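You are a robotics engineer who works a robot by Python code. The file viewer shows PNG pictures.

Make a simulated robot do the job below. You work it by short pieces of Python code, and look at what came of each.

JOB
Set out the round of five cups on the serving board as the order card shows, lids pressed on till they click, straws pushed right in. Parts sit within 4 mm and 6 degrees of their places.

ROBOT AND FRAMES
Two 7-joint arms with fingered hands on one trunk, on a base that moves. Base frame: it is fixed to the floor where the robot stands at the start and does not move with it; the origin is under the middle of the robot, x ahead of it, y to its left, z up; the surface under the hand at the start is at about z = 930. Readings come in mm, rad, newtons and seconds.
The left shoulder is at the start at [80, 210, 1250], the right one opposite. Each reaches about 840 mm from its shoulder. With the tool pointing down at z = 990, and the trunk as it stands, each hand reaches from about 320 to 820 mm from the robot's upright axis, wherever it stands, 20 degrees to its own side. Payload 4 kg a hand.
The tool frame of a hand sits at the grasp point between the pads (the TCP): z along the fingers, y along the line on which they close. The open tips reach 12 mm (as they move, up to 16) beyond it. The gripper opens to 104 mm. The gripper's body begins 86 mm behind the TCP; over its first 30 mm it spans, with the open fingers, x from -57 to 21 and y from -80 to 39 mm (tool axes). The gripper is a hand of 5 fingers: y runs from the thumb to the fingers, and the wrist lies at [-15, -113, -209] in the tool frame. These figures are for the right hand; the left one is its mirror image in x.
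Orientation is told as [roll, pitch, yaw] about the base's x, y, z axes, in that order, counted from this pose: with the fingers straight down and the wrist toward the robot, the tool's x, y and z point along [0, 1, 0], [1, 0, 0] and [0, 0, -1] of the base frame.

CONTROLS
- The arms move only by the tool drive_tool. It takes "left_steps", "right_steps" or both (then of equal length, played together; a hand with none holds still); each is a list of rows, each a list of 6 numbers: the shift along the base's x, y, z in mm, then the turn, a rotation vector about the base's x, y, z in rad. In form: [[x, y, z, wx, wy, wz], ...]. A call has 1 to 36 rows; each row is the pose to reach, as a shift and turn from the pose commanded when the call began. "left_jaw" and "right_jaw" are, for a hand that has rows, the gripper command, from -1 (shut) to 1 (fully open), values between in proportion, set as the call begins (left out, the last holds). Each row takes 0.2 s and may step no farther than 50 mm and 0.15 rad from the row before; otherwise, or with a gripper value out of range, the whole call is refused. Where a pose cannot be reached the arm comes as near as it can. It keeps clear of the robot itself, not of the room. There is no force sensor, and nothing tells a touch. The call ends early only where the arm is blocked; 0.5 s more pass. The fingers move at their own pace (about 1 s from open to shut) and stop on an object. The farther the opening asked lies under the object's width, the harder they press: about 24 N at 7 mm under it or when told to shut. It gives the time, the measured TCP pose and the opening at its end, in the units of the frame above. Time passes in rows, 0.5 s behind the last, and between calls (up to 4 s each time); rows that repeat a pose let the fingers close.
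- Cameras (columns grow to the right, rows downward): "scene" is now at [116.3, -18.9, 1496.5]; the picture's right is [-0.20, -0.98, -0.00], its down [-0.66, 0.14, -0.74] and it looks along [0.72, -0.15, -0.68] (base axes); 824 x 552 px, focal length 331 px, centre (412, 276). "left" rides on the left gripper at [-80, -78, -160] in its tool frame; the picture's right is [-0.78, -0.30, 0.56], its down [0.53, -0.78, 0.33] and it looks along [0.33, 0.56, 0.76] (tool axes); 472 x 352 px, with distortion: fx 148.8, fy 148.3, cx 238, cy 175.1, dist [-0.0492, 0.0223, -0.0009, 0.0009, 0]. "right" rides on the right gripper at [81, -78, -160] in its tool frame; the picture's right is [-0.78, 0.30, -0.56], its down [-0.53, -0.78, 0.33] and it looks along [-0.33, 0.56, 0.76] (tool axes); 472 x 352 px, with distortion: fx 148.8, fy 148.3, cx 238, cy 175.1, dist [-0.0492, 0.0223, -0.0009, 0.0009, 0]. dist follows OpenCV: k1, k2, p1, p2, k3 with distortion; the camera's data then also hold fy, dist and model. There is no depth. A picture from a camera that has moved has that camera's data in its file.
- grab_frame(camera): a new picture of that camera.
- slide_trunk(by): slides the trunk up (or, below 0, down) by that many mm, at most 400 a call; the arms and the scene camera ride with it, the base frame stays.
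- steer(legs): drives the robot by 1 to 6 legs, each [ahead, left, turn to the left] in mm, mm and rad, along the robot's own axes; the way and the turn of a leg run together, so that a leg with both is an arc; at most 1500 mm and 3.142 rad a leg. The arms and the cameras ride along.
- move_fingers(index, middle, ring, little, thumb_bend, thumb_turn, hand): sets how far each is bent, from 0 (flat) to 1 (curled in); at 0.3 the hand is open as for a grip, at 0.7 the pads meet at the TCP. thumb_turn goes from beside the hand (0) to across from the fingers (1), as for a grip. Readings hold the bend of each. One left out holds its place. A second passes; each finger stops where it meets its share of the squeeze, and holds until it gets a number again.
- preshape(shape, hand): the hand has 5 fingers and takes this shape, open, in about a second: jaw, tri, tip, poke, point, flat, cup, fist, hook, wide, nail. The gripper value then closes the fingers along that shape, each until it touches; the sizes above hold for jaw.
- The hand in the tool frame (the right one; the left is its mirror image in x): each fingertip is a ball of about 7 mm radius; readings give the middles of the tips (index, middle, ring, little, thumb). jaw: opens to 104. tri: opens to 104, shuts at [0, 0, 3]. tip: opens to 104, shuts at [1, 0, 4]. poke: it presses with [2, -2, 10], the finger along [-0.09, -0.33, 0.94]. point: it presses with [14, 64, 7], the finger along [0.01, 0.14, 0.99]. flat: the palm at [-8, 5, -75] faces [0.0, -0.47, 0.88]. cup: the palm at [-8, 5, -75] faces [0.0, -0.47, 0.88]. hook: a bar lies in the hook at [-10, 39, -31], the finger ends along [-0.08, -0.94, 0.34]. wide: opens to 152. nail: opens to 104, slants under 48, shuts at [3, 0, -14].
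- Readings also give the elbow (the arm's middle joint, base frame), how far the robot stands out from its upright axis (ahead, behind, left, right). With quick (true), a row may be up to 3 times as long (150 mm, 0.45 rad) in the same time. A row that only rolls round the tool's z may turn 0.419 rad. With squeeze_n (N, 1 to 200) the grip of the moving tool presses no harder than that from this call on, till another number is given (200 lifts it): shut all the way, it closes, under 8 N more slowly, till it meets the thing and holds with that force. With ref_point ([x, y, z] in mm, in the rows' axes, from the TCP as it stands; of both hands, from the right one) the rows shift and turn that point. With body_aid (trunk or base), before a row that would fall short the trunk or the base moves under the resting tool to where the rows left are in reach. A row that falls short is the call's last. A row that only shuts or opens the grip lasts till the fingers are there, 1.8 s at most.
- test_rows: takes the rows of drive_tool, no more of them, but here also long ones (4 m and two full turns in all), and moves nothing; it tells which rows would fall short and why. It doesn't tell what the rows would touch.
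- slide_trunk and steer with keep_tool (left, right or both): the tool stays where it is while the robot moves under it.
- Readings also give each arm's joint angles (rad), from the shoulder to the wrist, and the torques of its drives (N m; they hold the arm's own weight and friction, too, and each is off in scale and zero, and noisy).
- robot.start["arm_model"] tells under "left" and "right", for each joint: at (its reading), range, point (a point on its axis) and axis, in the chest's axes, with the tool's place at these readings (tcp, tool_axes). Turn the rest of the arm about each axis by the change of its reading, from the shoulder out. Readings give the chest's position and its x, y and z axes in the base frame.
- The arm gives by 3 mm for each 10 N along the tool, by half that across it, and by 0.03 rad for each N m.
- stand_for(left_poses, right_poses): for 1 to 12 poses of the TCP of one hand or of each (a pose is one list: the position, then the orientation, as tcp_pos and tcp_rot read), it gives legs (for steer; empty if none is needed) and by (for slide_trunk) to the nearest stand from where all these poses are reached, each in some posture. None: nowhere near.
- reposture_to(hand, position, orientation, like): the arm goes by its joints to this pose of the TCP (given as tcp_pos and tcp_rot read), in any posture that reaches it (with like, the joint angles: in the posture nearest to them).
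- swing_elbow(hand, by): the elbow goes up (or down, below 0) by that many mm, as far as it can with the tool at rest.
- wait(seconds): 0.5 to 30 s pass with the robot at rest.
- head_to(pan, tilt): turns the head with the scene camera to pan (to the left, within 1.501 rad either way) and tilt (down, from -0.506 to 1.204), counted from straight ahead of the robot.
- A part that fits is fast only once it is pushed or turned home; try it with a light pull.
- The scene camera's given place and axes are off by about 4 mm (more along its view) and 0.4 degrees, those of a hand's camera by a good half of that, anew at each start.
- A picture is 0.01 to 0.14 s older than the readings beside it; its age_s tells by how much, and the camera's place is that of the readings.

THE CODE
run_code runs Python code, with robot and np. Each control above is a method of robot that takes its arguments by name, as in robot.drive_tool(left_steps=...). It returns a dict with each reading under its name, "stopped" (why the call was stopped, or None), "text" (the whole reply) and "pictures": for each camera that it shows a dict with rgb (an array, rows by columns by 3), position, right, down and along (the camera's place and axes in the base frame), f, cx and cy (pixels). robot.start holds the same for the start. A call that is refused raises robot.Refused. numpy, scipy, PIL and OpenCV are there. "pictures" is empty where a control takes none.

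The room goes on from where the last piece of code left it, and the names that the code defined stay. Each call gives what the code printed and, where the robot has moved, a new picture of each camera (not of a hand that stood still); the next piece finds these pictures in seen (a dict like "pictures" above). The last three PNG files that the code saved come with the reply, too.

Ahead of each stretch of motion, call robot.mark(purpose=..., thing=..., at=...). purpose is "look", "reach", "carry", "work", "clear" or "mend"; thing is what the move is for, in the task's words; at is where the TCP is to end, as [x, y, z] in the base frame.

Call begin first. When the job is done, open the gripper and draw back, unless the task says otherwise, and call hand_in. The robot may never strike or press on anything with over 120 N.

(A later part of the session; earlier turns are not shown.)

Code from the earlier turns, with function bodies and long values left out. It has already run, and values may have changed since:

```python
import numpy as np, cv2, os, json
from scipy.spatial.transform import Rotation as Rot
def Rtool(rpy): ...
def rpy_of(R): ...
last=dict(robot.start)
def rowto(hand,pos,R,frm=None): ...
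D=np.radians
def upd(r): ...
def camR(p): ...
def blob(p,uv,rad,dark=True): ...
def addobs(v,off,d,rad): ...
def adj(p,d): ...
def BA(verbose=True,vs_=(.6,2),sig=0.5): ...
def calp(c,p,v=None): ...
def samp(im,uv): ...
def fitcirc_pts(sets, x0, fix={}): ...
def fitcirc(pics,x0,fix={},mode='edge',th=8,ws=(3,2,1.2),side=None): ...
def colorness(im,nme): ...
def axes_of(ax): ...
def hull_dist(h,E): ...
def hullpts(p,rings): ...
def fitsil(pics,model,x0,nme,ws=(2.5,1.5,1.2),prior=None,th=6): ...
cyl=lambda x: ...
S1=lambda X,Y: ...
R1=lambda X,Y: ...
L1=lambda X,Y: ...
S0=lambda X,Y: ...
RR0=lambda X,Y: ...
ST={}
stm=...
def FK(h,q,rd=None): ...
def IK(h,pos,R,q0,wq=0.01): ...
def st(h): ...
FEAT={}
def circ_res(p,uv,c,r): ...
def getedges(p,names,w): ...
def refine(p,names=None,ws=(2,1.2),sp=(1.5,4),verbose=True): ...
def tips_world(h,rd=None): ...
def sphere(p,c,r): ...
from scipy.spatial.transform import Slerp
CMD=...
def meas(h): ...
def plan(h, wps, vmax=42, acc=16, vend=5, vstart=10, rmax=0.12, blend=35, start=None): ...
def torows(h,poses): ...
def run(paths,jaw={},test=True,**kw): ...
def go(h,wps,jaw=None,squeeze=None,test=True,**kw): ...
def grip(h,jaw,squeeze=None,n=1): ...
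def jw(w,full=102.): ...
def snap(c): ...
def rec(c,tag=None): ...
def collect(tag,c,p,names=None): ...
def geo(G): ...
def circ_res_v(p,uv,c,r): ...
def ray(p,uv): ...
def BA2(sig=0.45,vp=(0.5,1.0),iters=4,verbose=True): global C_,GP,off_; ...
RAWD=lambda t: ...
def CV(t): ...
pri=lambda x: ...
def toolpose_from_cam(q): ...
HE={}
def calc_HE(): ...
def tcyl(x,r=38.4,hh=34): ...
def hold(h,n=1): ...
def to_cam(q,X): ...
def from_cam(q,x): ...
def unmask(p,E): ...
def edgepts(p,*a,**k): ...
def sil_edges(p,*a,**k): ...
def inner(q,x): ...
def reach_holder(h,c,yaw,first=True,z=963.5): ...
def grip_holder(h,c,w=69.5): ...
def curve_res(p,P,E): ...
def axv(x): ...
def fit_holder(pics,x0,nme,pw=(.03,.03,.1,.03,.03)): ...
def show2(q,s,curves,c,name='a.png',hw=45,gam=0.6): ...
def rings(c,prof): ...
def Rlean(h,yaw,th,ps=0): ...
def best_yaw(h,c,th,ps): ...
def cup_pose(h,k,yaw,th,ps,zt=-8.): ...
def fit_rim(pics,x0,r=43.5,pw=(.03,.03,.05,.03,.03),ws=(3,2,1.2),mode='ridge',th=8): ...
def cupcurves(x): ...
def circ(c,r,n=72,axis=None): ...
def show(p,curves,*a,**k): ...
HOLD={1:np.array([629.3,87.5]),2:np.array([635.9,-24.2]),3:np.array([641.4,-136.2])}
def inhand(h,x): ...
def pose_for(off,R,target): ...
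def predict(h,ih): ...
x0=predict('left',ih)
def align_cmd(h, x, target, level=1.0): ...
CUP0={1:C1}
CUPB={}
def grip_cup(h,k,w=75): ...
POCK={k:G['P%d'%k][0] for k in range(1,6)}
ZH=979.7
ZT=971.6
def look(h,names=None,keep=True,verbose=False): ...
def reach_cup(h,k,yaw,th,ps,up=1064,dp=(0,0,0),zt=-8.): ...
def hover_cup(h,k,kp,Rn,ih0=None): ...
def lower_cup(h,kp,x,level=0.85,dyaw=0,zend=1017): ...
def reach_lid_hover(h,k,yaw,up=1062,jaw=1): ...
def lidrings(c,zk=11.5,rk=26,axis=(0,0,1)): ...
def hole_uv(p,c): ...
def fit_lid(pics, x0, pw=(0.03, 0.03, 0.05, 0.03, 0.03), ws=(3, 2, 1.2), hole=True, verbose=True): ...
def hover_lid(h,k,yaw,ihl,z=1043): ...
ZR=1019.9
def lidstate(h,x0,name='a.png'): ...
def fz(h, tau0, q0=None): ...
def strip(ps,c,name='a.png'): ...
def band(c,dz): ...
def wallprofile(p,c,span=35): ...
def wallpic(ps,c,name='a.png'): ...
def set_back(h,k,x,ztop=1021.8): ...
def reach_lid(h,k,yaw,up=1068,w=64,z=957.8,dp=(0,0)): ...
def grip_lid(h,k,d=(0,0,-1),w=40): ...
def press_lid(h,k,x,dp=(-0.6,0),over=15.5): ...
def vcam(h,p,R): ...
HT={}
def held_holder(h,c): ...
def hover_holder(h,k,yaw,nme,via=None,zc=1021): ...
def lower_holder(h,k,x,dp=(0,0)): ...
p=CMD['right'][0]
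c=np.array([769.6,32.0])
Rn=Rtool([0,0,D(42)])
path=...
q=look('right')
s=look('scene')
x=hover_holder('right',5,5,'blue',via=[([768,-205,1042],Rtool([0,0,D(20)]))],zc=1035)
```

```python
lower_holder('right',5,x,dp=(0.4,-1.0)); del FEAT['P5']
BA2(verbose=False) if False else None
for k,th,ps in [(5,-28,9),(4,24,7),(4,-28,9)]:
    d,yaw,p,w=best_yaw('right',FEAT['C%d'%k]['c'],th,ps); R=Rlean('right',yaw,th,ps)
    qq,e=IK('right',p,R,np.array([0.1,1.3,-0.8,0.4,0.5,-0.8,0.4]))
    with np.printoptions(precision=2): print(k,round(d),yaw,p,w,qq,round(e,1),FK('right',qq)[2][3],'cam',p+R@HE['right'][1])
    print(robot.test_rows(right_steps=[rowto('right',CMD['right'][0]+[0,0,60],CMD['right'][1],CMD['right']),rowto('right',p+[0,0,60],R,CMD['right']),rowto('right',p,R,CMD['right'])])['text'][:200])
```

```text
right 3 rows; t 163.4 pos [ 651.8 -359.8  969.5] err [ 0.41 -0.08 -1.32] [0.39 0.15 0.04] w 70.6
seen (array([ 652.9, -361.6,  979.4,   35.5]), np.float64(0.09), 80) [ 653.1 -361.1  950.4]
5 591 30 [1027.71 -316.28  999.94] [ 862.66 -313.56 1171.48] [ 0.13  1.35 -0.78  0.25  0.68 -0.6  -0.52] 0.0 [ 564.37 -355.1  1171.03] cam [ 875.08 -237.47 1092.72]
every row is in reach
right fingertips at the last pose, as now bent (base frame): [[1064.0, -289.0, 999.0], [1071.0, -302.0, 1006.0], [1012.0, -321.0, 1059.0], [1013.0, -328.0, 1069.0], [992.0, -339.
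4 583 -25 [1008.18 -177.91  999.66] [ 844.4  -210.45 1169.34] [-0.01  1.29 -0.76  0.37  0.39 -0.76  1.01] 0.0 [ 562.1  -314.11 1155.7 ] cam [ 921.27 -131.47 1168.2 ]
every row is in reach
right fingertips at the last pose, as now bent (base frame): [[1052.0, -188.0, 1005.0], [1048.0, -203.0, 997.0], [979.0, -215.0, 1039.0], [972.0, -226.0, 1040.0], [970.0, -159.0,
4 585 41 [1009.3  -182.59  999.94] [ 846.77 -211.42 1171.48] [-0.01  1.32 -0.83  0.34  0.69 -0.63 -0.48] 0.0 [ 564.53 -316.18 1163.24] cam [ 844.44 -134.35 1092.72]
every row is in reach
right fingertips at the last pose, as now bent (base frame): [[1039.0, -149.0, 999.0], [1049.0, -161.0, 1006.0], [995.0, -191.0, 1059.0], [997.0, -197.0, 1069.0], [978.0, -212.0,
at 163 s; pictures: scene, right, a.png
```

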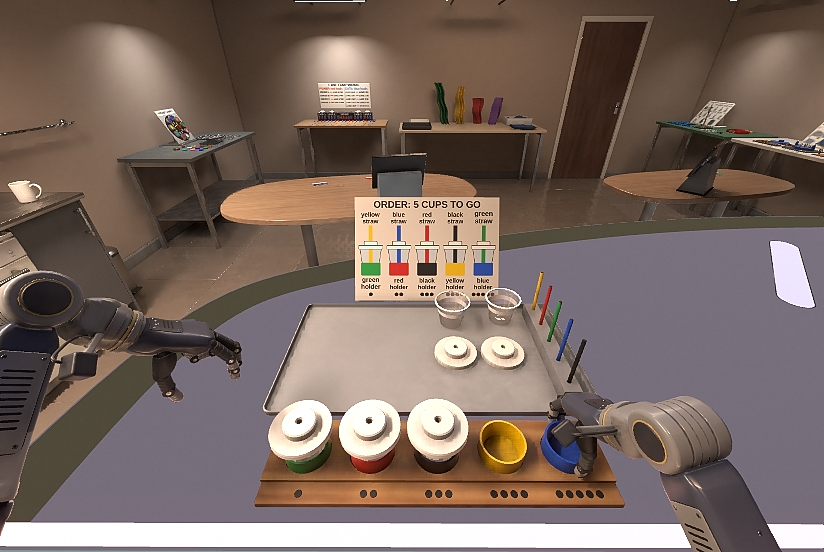

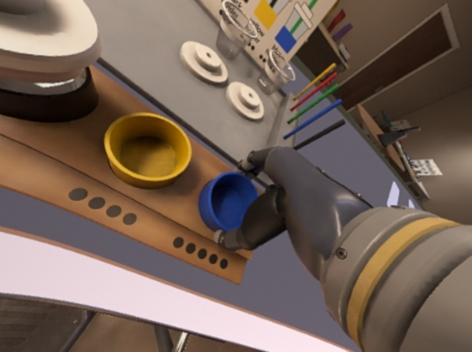

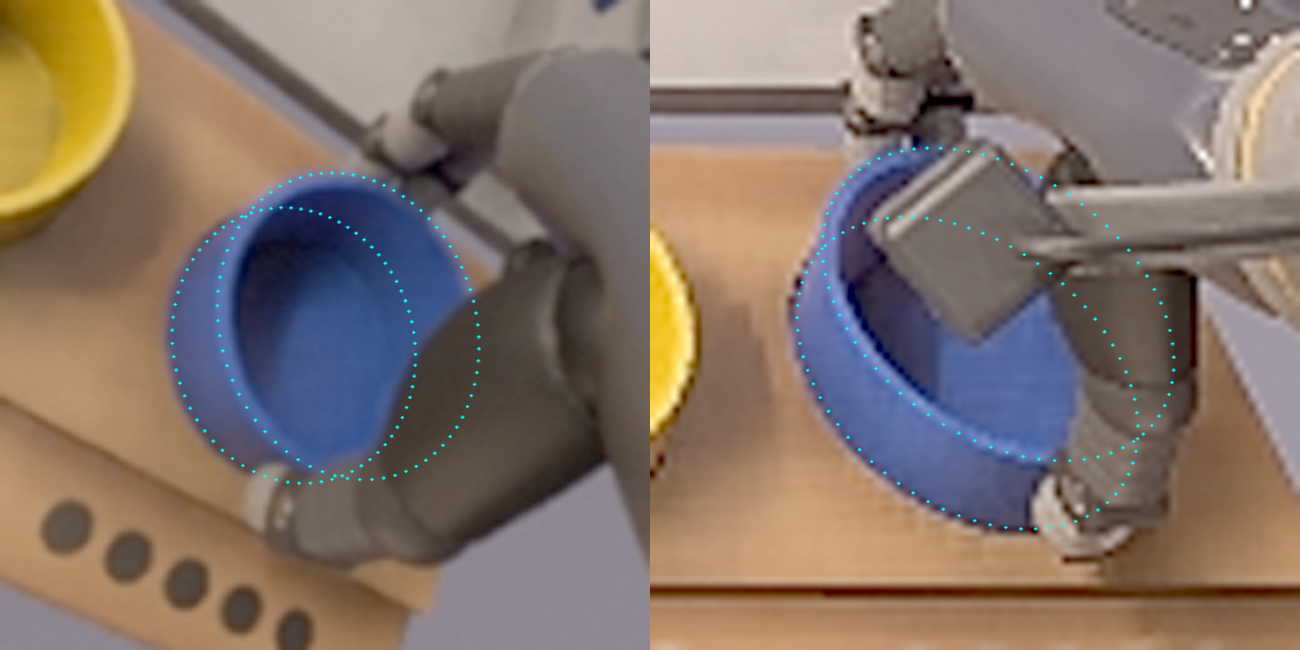

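```python
def reach_cup(h,k,yaw,th,ps,via,dp=(0,0,0),zt=-8.,up=1040):
    pg,Rg=cup_pose(h,k,yaw,th,ps,zt); pg=pg+dp
    robot.mark(purpose='reach',thing='cup %d'%k,at=[float(v) for v in pg])
    p,Rc=CMD[h]; sl=Slerp([0,1],Rot.from_matrix(np.array([Rc,Rg])))
    path=hold(h)+plan(h,[([p[0],p[1],up],None)]+[(v,sl(f).as_matrix()) for v,f in via]+[(pg+[-6,0,62],Rg),(pg,None,16)],blend=26)
    run({h:path},{h:1}); c=FEAT.pop('C%d'%k)['c']; CUP0[k]=c
    q=look(h); s=look('scene'); x=fit_rim([q,s],[*c,0,0],pw=(.03,.03,1,.5,.5)); print('in tool',inhand(h,x)[0],'model',inhand(h,[*c,0,0])[0],last[h+'_joint angles'])
    show2(q,s,[sphere(q,t,7) for t in tips_world(h)]+cupcurves(np.r_[c,0,0]),c); return q,s
q,s=reach_cup('right',4,-25,24,8,[([730,-255,1075],0.3)],zt=-9)
for k in (4,5): HOLD[k]=inner([s],[*HOLD[k],ZH])[0][:2]; print(k,HOLD[k],POCK[k])
```

```text
right 19 rows; t 169.4 pos [1011.4 -177.6  999. ] err [2.81 0.04 0.23] [-0.13  0.1   0.23] w 100.9
  (unrefined right 1 [ 0.5 -0.5  0.5] [-0.3 -0.2  0.1] )
rim [1008.2 -182.4 1007.2    2.3    0. ] 0.17 [33, 52]
in tool [-1.9  0.2 -9.8] model [-1.1 -2.6 -9.6] [0.007, 1.274, -0.773, 0.424, 0.363, -0.766, 1.038]
4 [ 647.9 -249.5] [ 647.7 -249.3  950.4]
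5 [ 652.5 -361.7] [ 653.1 -361.1  950.4]
at 169 s; pictures: scene, right, a.png
```

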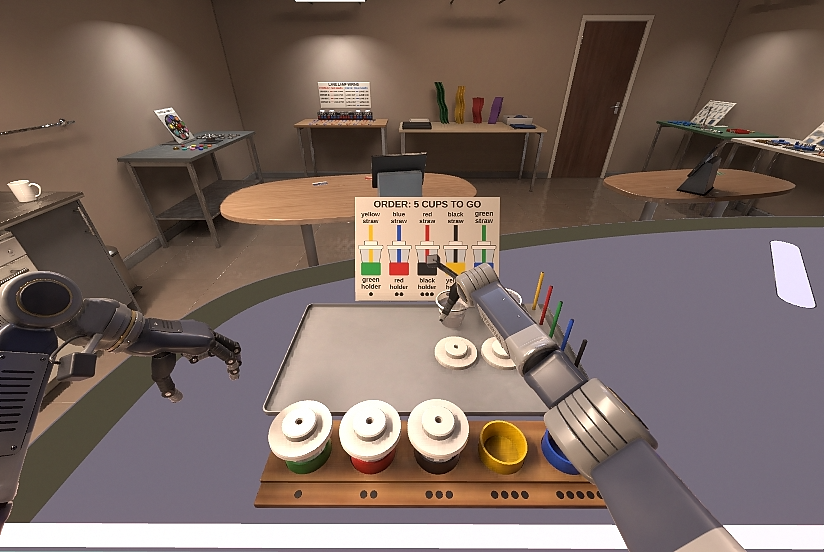

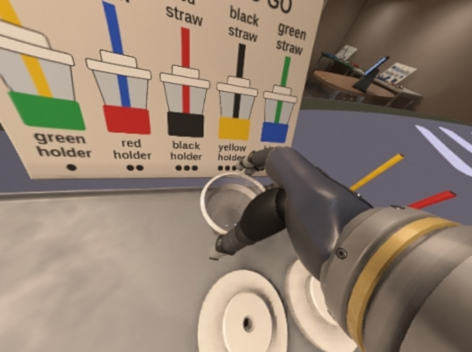

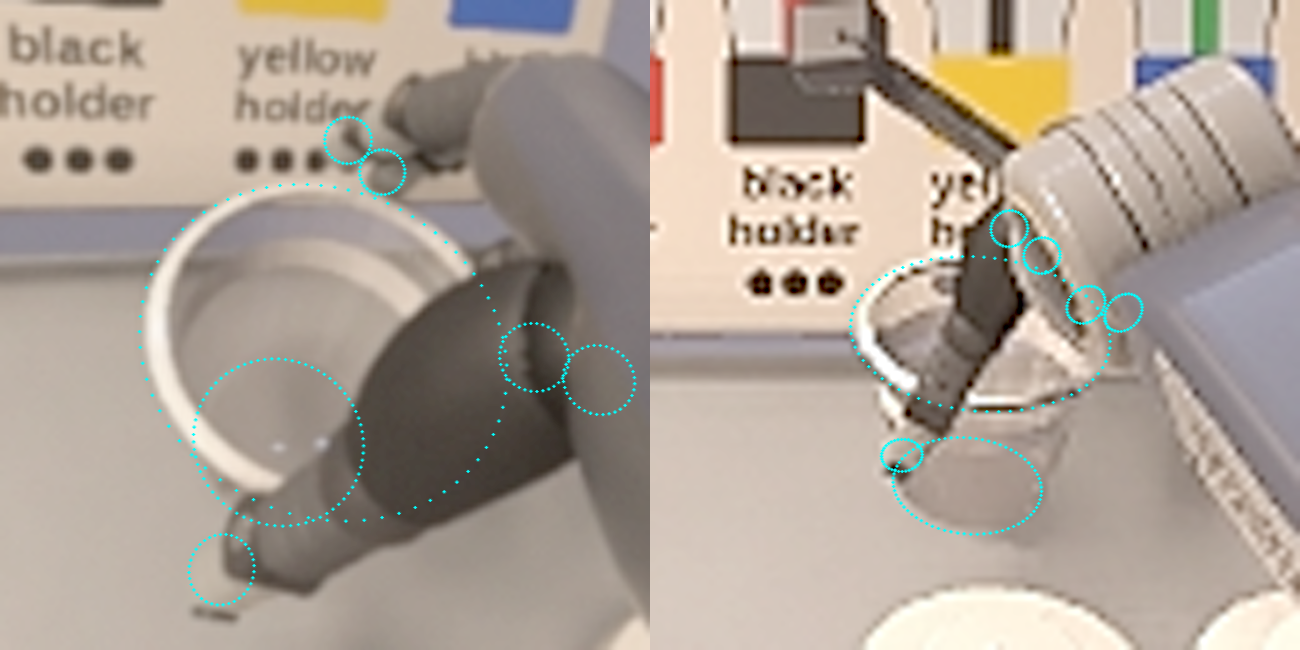

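```python
CUP0[4]=np.array([1008.0,-182.0,CUP0[4][2]])
grip_cup('right',4,76)
Rg=CMD['right'][1]; ih4=(np.array([-1.5,0.5,-11.]),Rg.T@np.array([0.01,0.01,1]))
x=hover_cup('right',4,4,Rlean('right',-12,24,8.5),ih4)
```

```text
right 1 rows; t 171.0 pos [1011.  -177.9  997.7] err [ 2.41 -0.26 -1.07] [-0.05 -0.13  0.19] w 85.6
right t 171.0 pos [1011.0, -177.9, 997.7] rot [ 24.01  -8.14 -24.81] w 85.6 elbow [561.0, -320.4, 1147.0] chest z 1250.3
   tips [[8.9, 47.6, 4.5], [-8.8, 47.5, 3.8], [-25.1, -7.5, -63.1], [-35.3, -6.7, -69.1], [-1.5, -49.7, 4.3]] bend [0.39, 0.39, 1.0, 1.0, 0.36, 0.99]
   q [0.007, 1.276, -0.773, 0.421, 0.363, -0.764, 1.035] tau [1.01, 15.9, 2.19, 4.84, -0.46, 0.74, -0.15]
  (unrefined right 1 [ 0.6 -0.9  0.8] [-0.4 -0.1  0.1] )
rim [1004.5 -181.6 1010.8    3.2   -1.6] 0.24 [29, 55]
right 17 rows; t 174.9 pos [ 648.6 -245.1 1053.4] err [-1.4  -1.14 -0.19] [ 0.39 -0.12  0.2 ] w 81.6
right t 174.9 pos [648.6, -245.1, 1053.4] rot [ 24.41  -8.54 -11.86] w 81.6 elbow [352.1, -445.9, 985.5] chest z 1247.6
   tips [[9.7, 45.0, 4.1], [-8.2, 46.3, 4.1], [-24.9, -3.6, -64.8], [-37.2, -6.0, -71.5], [0.4, -48.9, 3.0]] bend [0.4, 0.4, 1.0, 1.0, 0.37, 0.99]
   q [0.965, 0.532, -1.066, 2.281, 0.391, -1.576, 0.845] tau [1.01, 6.43, 3.48, 3.83, -0.34, 1.01, -0.24]
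pred [ 646.5 -250.7 1062.8   -0.3    0.7]
rim [ 646.  -250.  1062.7    1.8   10.2] 0.11 [29, 38]
bottom [ 644.8 -257.3  991.6] holder [ 647.9 -249.5]
at 175 s; pictures: scene, right, b.png, a.png
```

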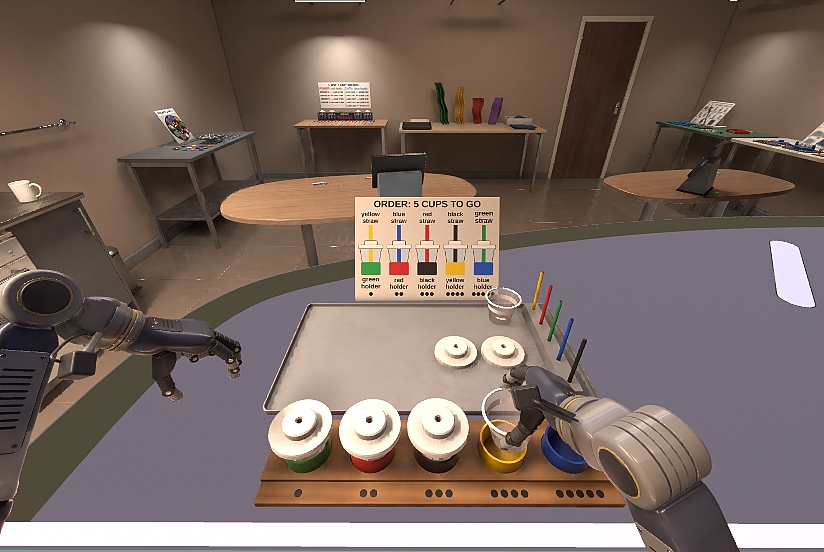

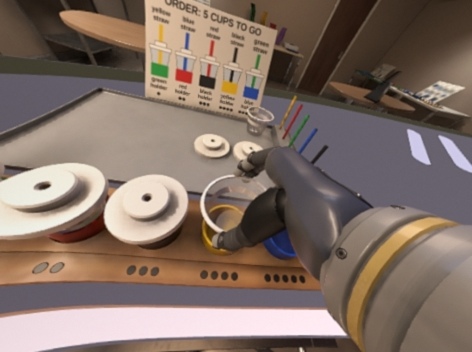

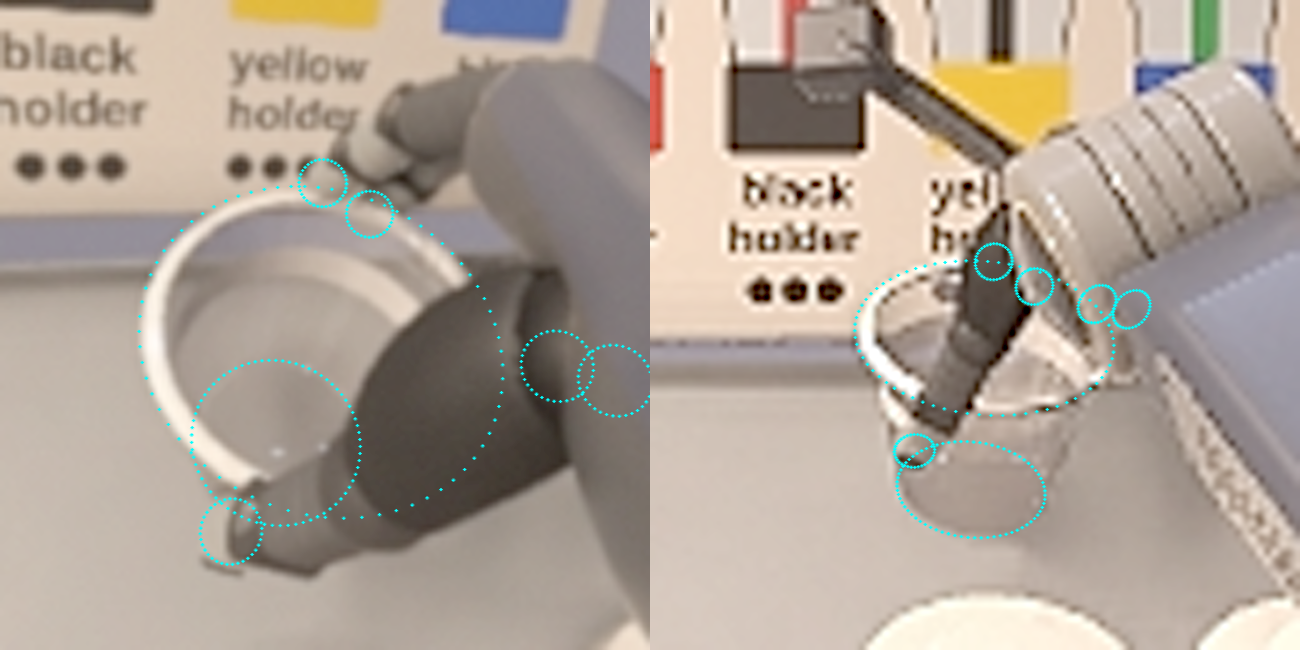

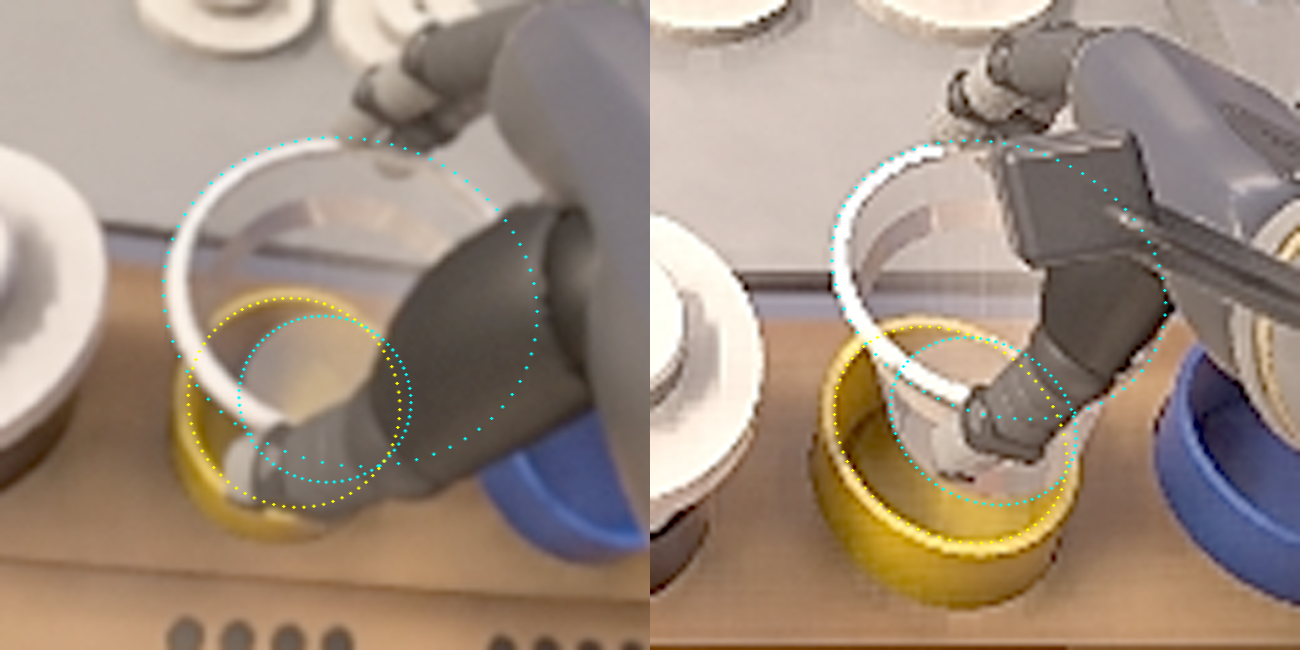

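```python
x=lower_cup('right',4,x+[0.7,-0.3,0,0,0],0.8,0,zend=1018.3)
```

```text
right 5 rows; t 176.2 pos [ 652.1 -243.7 1011.9] err [ 0.8  -1.26  2.14] [0.26 0.17 0.18] w 81.1
right t 176.2 pos [652.1, -243.7, 1011.9] rot [ 28.99  -8.08 -12.55] w 81.1 elbow [288.3, -381.7, 954.9] chest z 1248.9
   tips [[9.7, 45.0, 4.1], [-8.2, 46.3, 4.1], [-24.9, -3.6, -64.8], [-37.2, -6.0, -71.5], [-1.2, -49.2, 3.0]] bend [0.4, 0.4, 1.0, 1.0, 0.37, 0.99]
   q [1.157, 0.223, -1.166, 2.232, 0.321, -1.382, 0.609] tau [0.65, 3.77, 1.77, 3.69, -0.12, 0.69, -0.3]
rim [ 650.8 -248.7 1018.5    3.3   -1.7] 0.15 [33, 44]
bottom [ 648.5 -247.5  947.1] [ 647.9 -249.5]
at 176 s; pictures: scene, right, a.png
```

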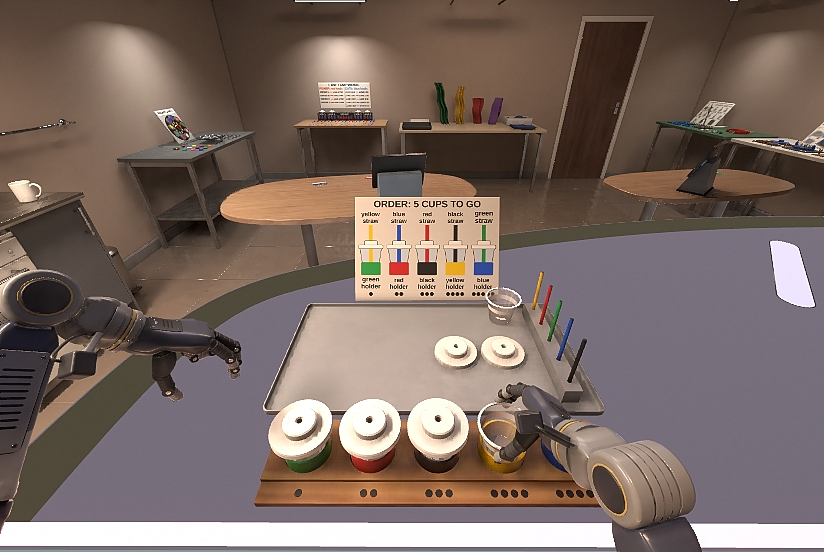

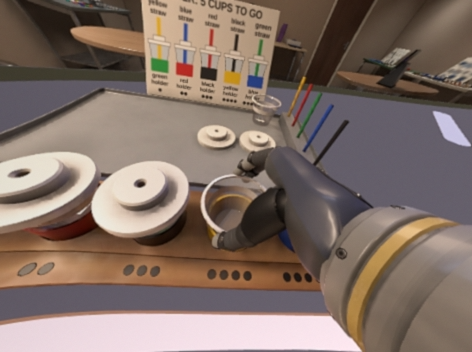

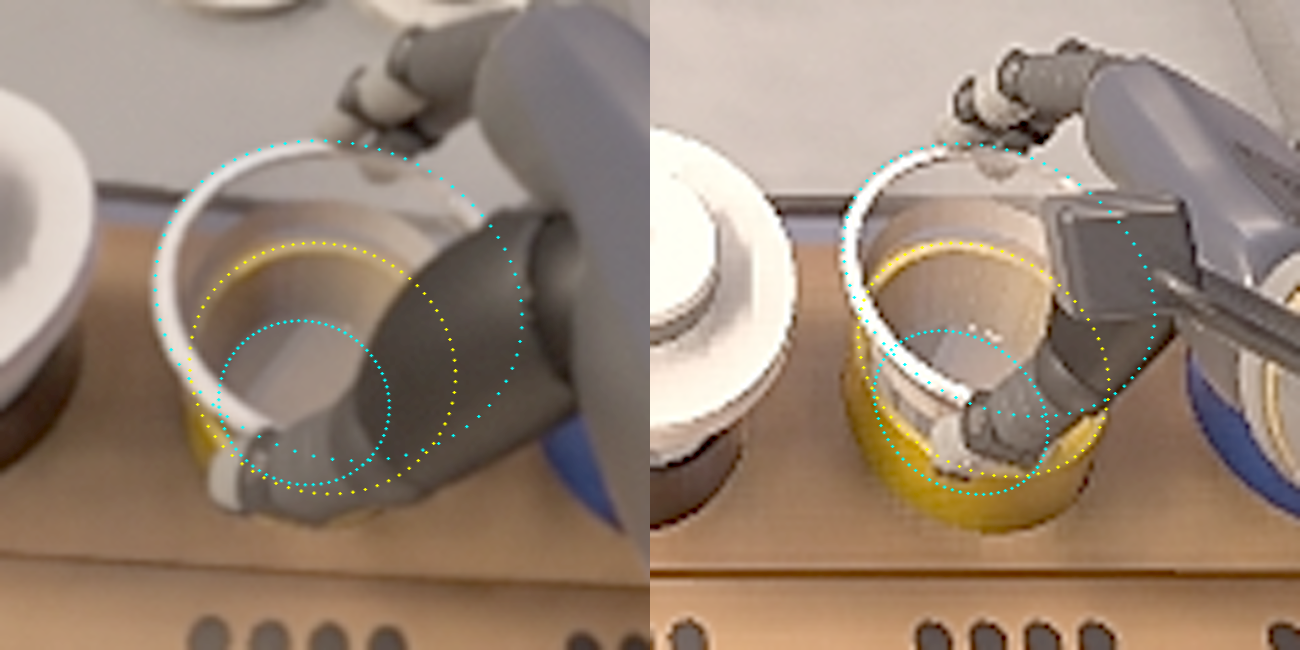

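```python
for n in ST:
    x=ST[n]; c=x[3:5]+[1.2,-1.5]
    x,e,m,_=fitsil([CV(t) for t in('s0','r0','s1','r1','l1','s2','s12','s13','s14','l27','l36')]+[q,s],stm,[*c,1083,*c,970,3.7],n,ws=(1.5,1.0,1.0)); print(n,x,e,m); ST[n]=x
def boxd(P,lo,hi): return np.linalg.norm(np.maximum(np.maximum(np.array(lo)-P,P-np.array(hi)),0),axis=1)
def capd(P,a,b,r):
    a=np.array(a,float); b=np.array(b,float); t=np.clip((P-a)@(b-a)/((b-a)@(b-a)),0,1); return np.linalg.norm(P-a-t[:,None]*(b-a),axis=1)-r
def hand_clear(p,R,O,op=104,h='right'):
    P=(O-p)@R
    if h=='left': P=P*[-1,1,1]
    o=op/2
    d={'fingers':boxd(P,[-19,o-4,-30],[19,o+20,11]),'fingers2':boxd(P,[-19,min(o,20),-100],[24,max(o+22,50),-30]),'thumb':capd(P,[0,-o-7,3],[0,-max(o+5,30),-45],11),'thumb2':capd(P,[0,-max(o+5,30),-45],[0,-50,-95],19),
       'curled':boxd(P,[-58,-25,-86],[-18,45,-25]),'body':boxd(P,[-58,-80,-129],[24,41,-86]),'neck':capd(P,[-15,-45,-125],[-15,-113,-209],45),'wrist':np.linalg.norm(P-[-15,-113,-209],axis=1)-65,'cam':capd(P,[81,-78,-160],[20,-85,-170],24)}
    k=min(d,key=lambda k:d[k].min()); return d[k].min(),k
def arm_clear(h,path,O,op=104,q0=None,verbose=True):
    q0=np.array(last[h+'_joint angles']) if q0 is None else q0; worst=(1e9,); wa=(1e9,)
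    for i,(p,R) in enumerate(path):
        d,k=hand_clear(p,R,O,op,h)
        if d<worst[0]: worst=(round(d,1),k,i,np.round(p).tolist())
        q0,e=IK(h,p,R,q0); pts=FK(h,q0)[2]; da=min(capd(O,pts[3],pts[5],50).min(),np.linalg.norm(O-pts[3],axis=1).min()-70)
        if da<wa[0]: wa=(round(da,1),i,np.round(pts[3]).tolist())
    if verbose: print('hand clearance',worst,'forearm',wa,'end q',np.round(q0,2).tolist())
    return worst,wa,q0
def strawpts(n): x=ST[n]; return np.linspace(x[3:6],x[:3],12)
def cuppts(k,top=1035): return np.vstack([circ([*HOLD[k],1023],50,24),circ([*HOLD[k],top],26,12)])
RACK=list(ST)
O=np.vstack([strawpts(n) for n in RACK]+[cuppts(k) for k in (1,2,3)])
pg,Rg=cup_pose('right',5,30,-28,9,-9); p,Rc=CMD['right']; sl=Slerp([0,1],Rot.from_matrix(np.array([Rc,Rg])))
via=[([790,-245,1085],0.5),([930,-285,1080],0.9)]
path=plan('right',[([p[0],p[1],1062],None)]+[(v,sl(f).as_matrix()) for v,f in via]+[(pg+[-6,0,62],Rg),(pg,None,16)],blend=26)
arm_clear('right',path,O);
```

```text
yellow [1027.2 -397.9 1083.4 1028.  -398.1  972.3    3.8] 0.1 662
red [ 966.4 -400.3 1083.3  969.7 -401.6  971.     3.7] 0.1 602
green [ 907.9 -403.7 1082.4  910.4 -405.   969.4    3.6] 0.1 599
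blue [ 846.6 -405.7 1083.6  850.6 -408.1  969.     3.5] 0.1 578
black [ 788.5 -410.5 1084.8  789.4 -411.   969.1    3.8] 0.18 511
hand clearance (np.float64(31.3), 'body', 17, [1028.0, -317.0, 999.0]) forearm (np.float64(71.3), 17, [566.0, -361.0, 1178.0]) end q [0.14, 1.37, -0.96, 0.24, 0.84, -0.59, -0.5]
at 176 s; pictures: none, as the robot has not moved
```

```python
q,s=reach_cup('right',5,30,-28,9,via,dp=(-1.5,0,0),zt=-9,up=1062)
CUPB[4]=fit_rim([s],[*HOLD[4],ZR,0,0],pw=(.03,.03,3,.5,.5))
```

```text
right 19 rows; t 181.9 pos [1026.8 -315.7  996.6] err [ 0.23  0.91 -2.47] [0.24 0.34 0.25] w 101.0
  (unrefined right 2 [ 1.3 -1.2  0.6] [-1.   0.6 -2.9] )
rim [1024.6 -312.9 1006.9   -0.9    0.2] 0.23 [34, 51]
in tool [ -1.6   1.1 -10.7] model [ -2.3   1.  -10.4] [0.175, 1.349, -0.965, 0.316, 0.805, -0.618, -0.454]
rim [ 649.6 -248.8 1019.9    0.7   -0.5] 0.1 [66]
at 182 s; pictures: scene, right, a.png
```

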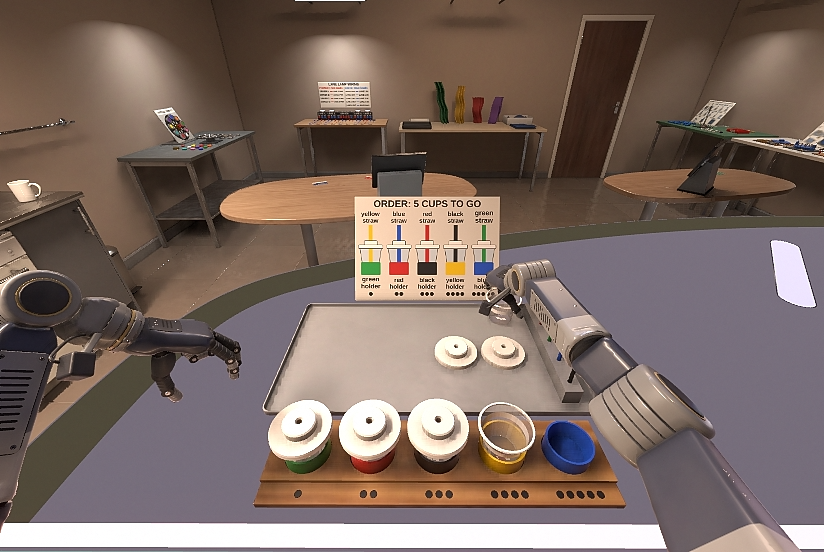

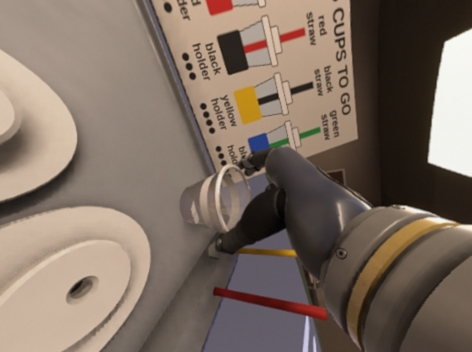

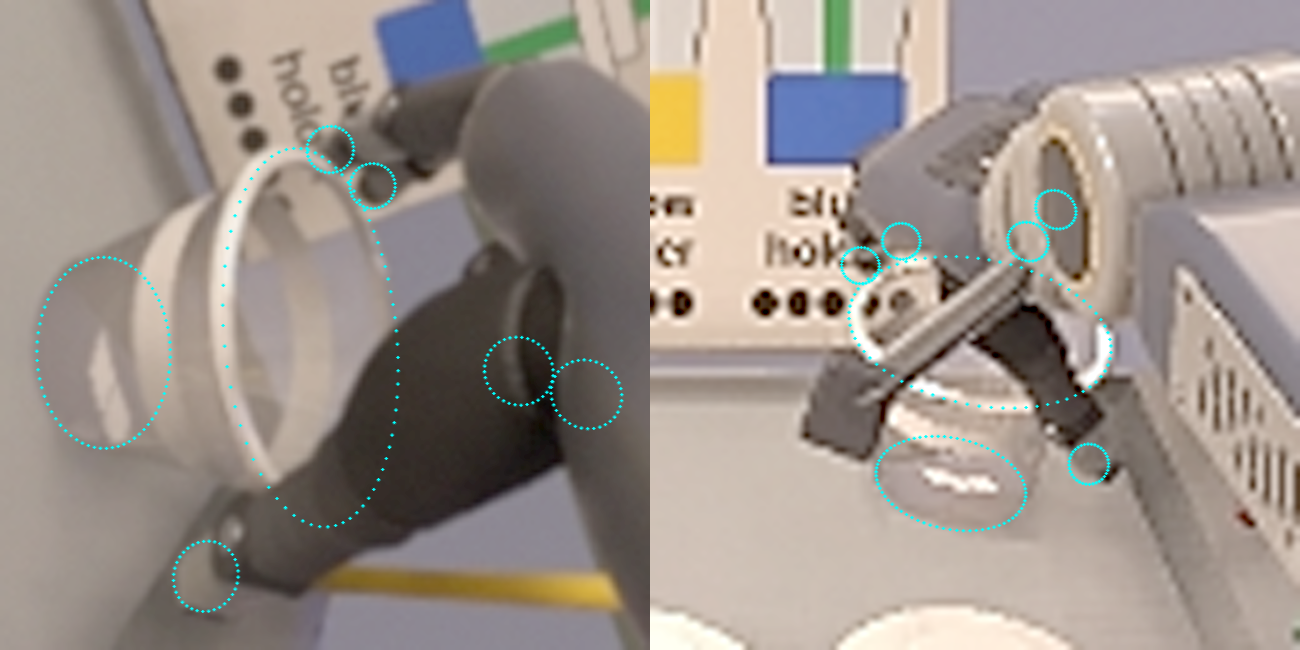

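```python
Rg=CMD['right'][1]; ih5=(np.array([-1.,0.5,-11.]),Rg.T@np.array([0,0,1.]))
Rn=Rlean('right',48,-28,9); t=pose_for(ih5[0],Rn,[*HOLD[5],1063]); p=CMD['right'][0]
wps=[(p+[-6,3,45],None,22),([960,-295,1090],None),([740,-305,1088],Rlean('right',40,-28,9)),(t+[10,8,25],Rn),(t,None,12)]
path=plan('right',wps,vmax=38,acc=10,blend=25)
O=np.vstack([strawpts(n) for n in RACK]+[cuppts(k) for k in (1,2,3)]+[circ(CUPB[4][:3],46,24)])
arm_clear('right',path+[(t-[0,0,44],Rn)],O)
print(robot.test_rows(right_steps=torows('right',path+[(t-[0,0,44],Rn)]))['text'][:200])
grip_cup('right',5,76)
robot.mark(purpose='carry',thing='cup 5',at=[float(v) for v in t-[0,0,44]])
run({'right':path}); st('right')
q=look('right'); s=look('scene'); x0=predict('right',ih5); print('pred',x0)
x=fit_rim([q,s],x0,pw=(.05,.05,.1,.03,.03),ws=(4,3,2,1.2)); print('bottom',x[:3]-71.5*axv(x),'holder',HOLD[5])
show2(q,s,cupcurves(x)+[(circ([*HOLD[5],ZH],35.5),(255,255,0))],x[:3]-[0,0,30],hw=60)
```

```text
hand clearance (np.float64(14.6), 'fingers', 17, [656.0, -364.0, 1009.0]) forearm (np.float64(76.7), 0, [565.0, -374.0, 1176.0]) end q [1.59, 0.68, -1.41, 2.15, 0.84, -1.18, -0.65]
every row is in reach
right fingertips at the last pose, as now bent (base frame): [[692.0, -316.0, 1010.0], [703.0, -327.0, 1017.0], [644.0, -374.0, 1066.0], [647.0, -381.0, 1078.0], [619.0, -408.0, 
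right 1 rows; t 182.8 pos [1026.5 -317.8  999.4] err [-0.07 -1.19  0.33] [0.24 0.34 0.14] w 93.1
right t 182.8 pos [1026.5, -317.8, 999.4] rot [-27.62  -8.82  30.08] w 93.1 elbow [561.9, -370.5, 1172.4] chest z 1249.6
   tips [[9.9, 53.2, 3.6], [-9.1, 52.0, 3.5], [-25.0, -7.0, -57.1], [-36.2, -7.5, -63.1], [-0.8, -52.2, 3.6]] bend [0.35, 0.36, 0.96, 0.97, 0.32, 1.0]
   q [0.176, 1.349, -0.967, 0.318, 0.805, -0.62, -0.452] tau [0.91, 17.94, 2.95, 3.45, -0.14, 1.01, -0.2]
  (unrefined right 2 [-0.1 -1.6  0.6] [-0.3  0.1 -0.5] )
rim [1027.4 -313.3 1007.3    1.1    1.2] 0.16 [32, 49]
Traceback (most recent call last):
  File "code83", line 9, in <module>
    grip_cup('right',5,76)
    ~~~~~~~~^^^^^^^^^^^^^^
  File "code47", line 7, in grip_cup
    if not (91<gap<101) or np.linalg.norm(x[:2]-c[:2])>5: raise RuntimeError('grip %.1f'%gap)
                                                          ^^^^^^^^^^^^^^^^^^^^^^^^^^^^^^^^^^^
RuntimeError: grip 104.8
at 183 s; pictures: scene, right, b.png
```

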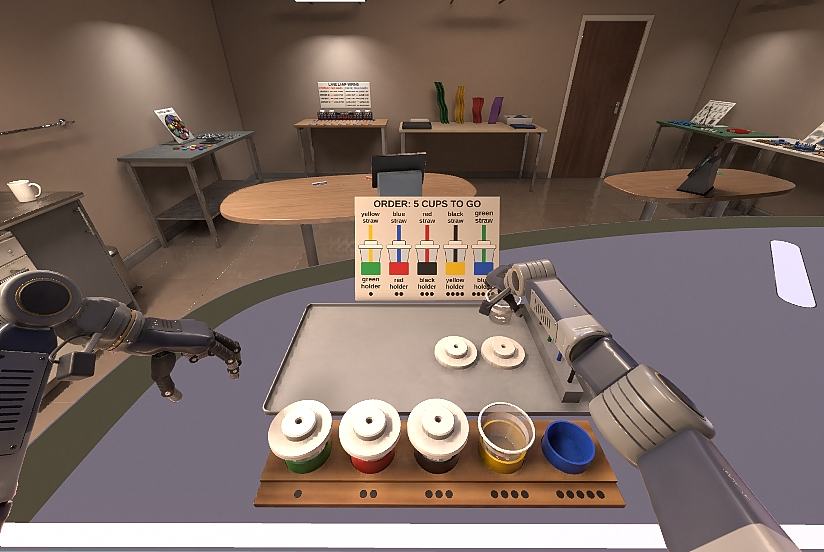

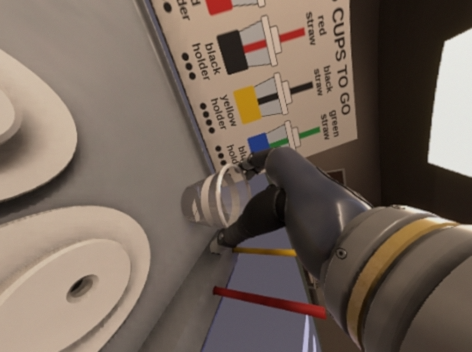

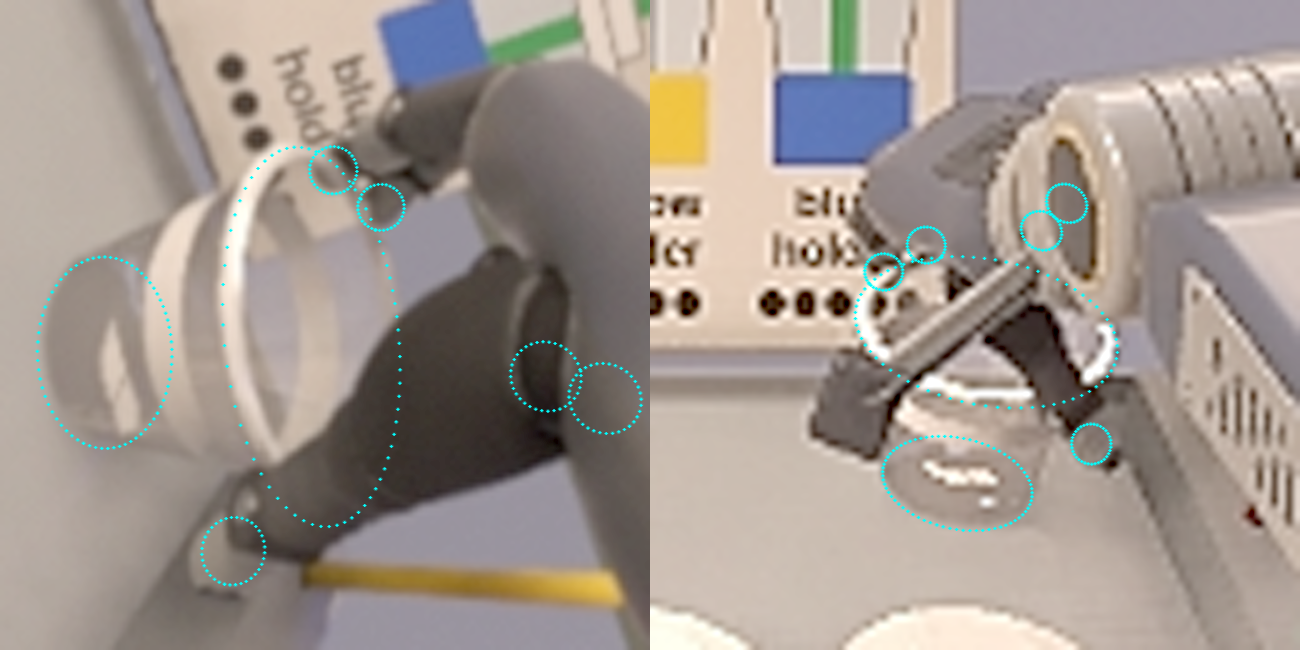

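```python
robot.mark(purpose='carry',thing='cup 5',at=[float(v) for v in t-[0,0,44]])
go('right',[(CMD['right'][0]+[-4,2,22],None)],vmax=12,vstart=5); st('right')
q=look('right'); s=look('scene'); x=fit_rim([q,s],[1023,-311.5,1029,0,0],pw=(.05,.05,.1,.03,.03)); ih5=inhand('right',x); print(ih5)
show2(q,s,[sphere(q,t_,7) for t_ in tips_world('right')[[0,1,4]]]+cupcurves(x),x[:3]-[0,0,10])
```

```text
right 3 rows; t 183.9 pos [1024.2 -314.7 1020.9] err [ 1.63 -0.09 -0.17] [0.24 0.34 0.14] w 86.2
right t 183.9 pos [1024.2, -314.7, 1020.9] rot [-27.62  -8.82  30.08] w 86.2 elbow [560.5, -382.2, 1179.4] chest z 1249.0
   tips [[8.7, 50.4, 4.9], [-7.4, 48.5, 3.5], [-24.4, -6.6, -63.5], [-37.0, -7.2, -69.0], [-0.2, -48.5, 4.4]] bend [0.37, 0.38, 1.0, 1.0, 0.37, 0.98]
   q [0.209, 1.375, -1.03, 0.394, 0.827, -0.675, -0.396] tau [0.41, 17.76, 3.68, 3.38, -0.2, 1.1, -0.18]
  (unrefined right 2 [ 0.9 -1.2  0.8] [-0.2 -0.2 -0.9] )
rim [1024.9 -312.6 1028.1    3.2   -0.9] 0.18 [23, 48]
(array([-1.9,  2.7, -6.7]), array([-0.5,  0.2, -0.9]))
at 184 s; pictures: scene, right, a.png
```

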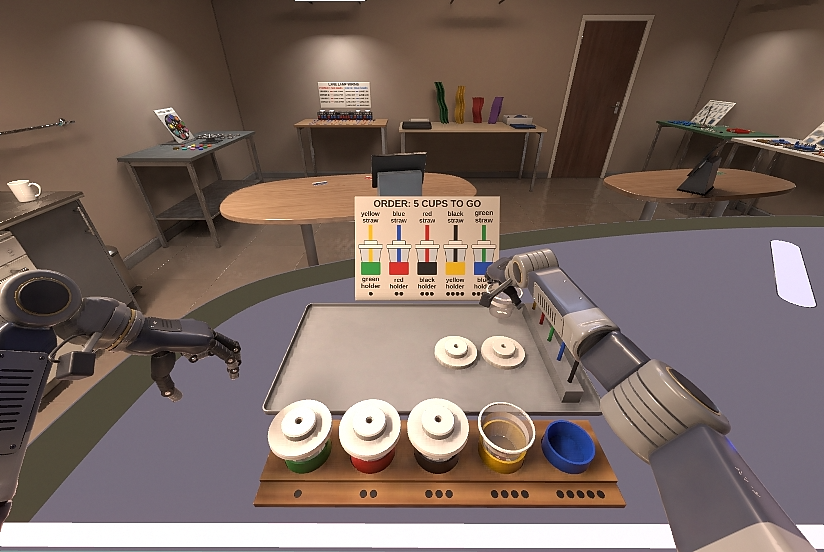

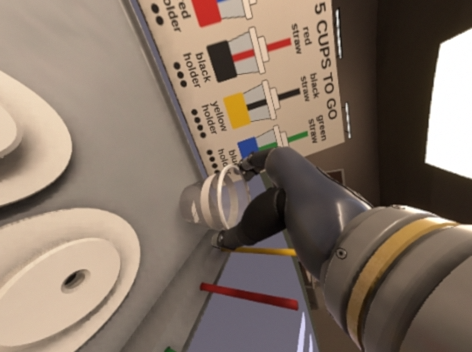

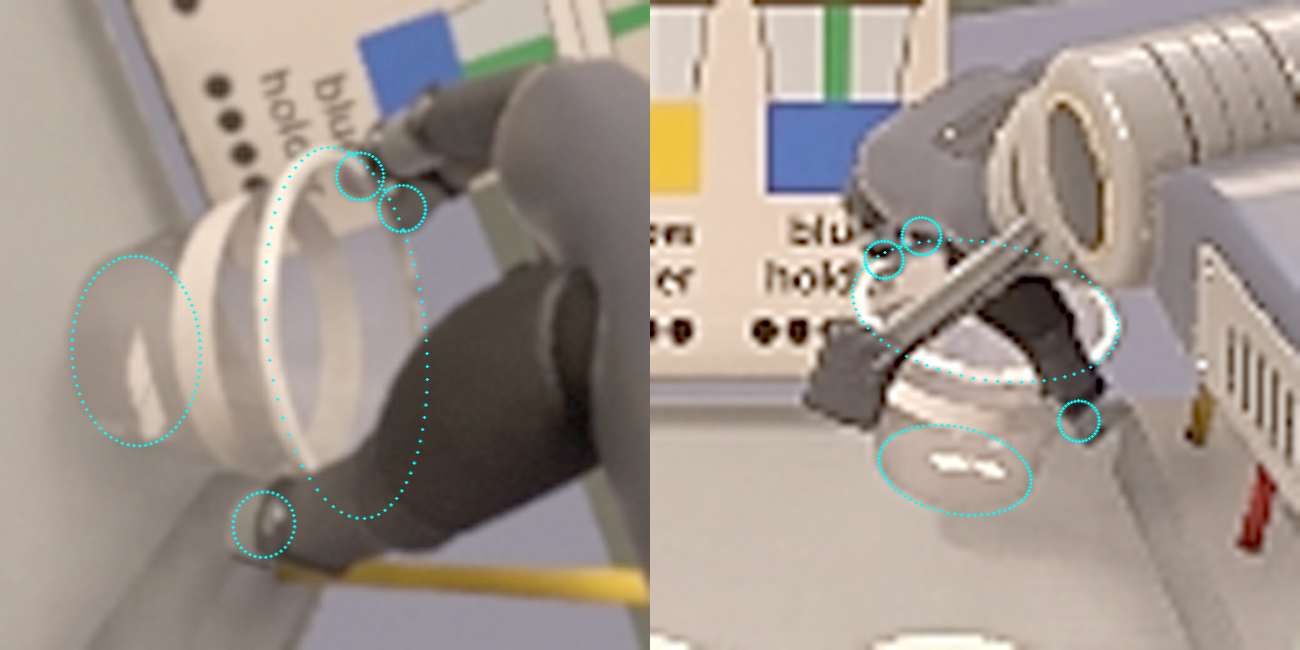

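```python
t=pose_for(ih5[0],Rn,[*HOLD[5],1063]); p=CMD['right'][0]
wps=[(p+[-4,2,25],None,22),([960,-295,1090],None),([740,-305,1088],Rlean('right',40,-28,9)),(t+[10,8,25],Rn),(t,None,12)]
go('right',wps,vmax=34,acc=9,blend=25,vstart=6); st('right')
q=look('right'); s=look('scene'); x0=predict('right',ih5); print('pred',x0,q['d'])
x=fit_rim([q,s],x0,pw=(.05,.05,.1,.03,.03),ws=(4,3,2,1.2)); print('bottom',x[:3]-71.5*axv(x),'holder',HOLD[5])
show2(q,s,cupcurves(x)+[(circ([*HOLD[5],ZH],35.5),(255,255,0))],x[:3]-[0,0,30],hw=60)
```

```text
right 17 rows; t 188.3 pos [ 654.1 -365.2 1055.2] err [ 1.56 -1.29 -0.6 ] [ 0.04  0.48 -0.1 ] w 86.3
right t 188.3 pos [654.1, -365.2, 1055.2] rot [-27.62  -8.71  47.84] w 86.3 elbow [288.2, -546.7, 1056.2] chest z 1249.5
   tips [[7.8, 49.0, 3.6], [-7.4, 48.5, 3.5], [-25.2, -3.7, -64.8], [-36.9, -4.6, -71.1], [0.8, -48.2, 3.8]] bend [0.37, 0.38, 1.0, 1.0, 0.36, 0.98]
   q [1.494, 0.892, -1.285, 2.194, 0.97, -1.236, -0.478] tau [0.67, 7.11, 4.77, 2.83, -0.27, 1.19, -0.23]
pred [ 654.2 -363.  1062.4    3.4    0.3] [-0.  -0.8  0.8]
rim [ 649.5 -362.9 1065.4    7.6    0.4] 0.18 [26, 30]
bottom [ 644.  -363.2  994.1] holder [ 652.5 -361.7]
at 188 s; pictures: scene, right, a.png
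```

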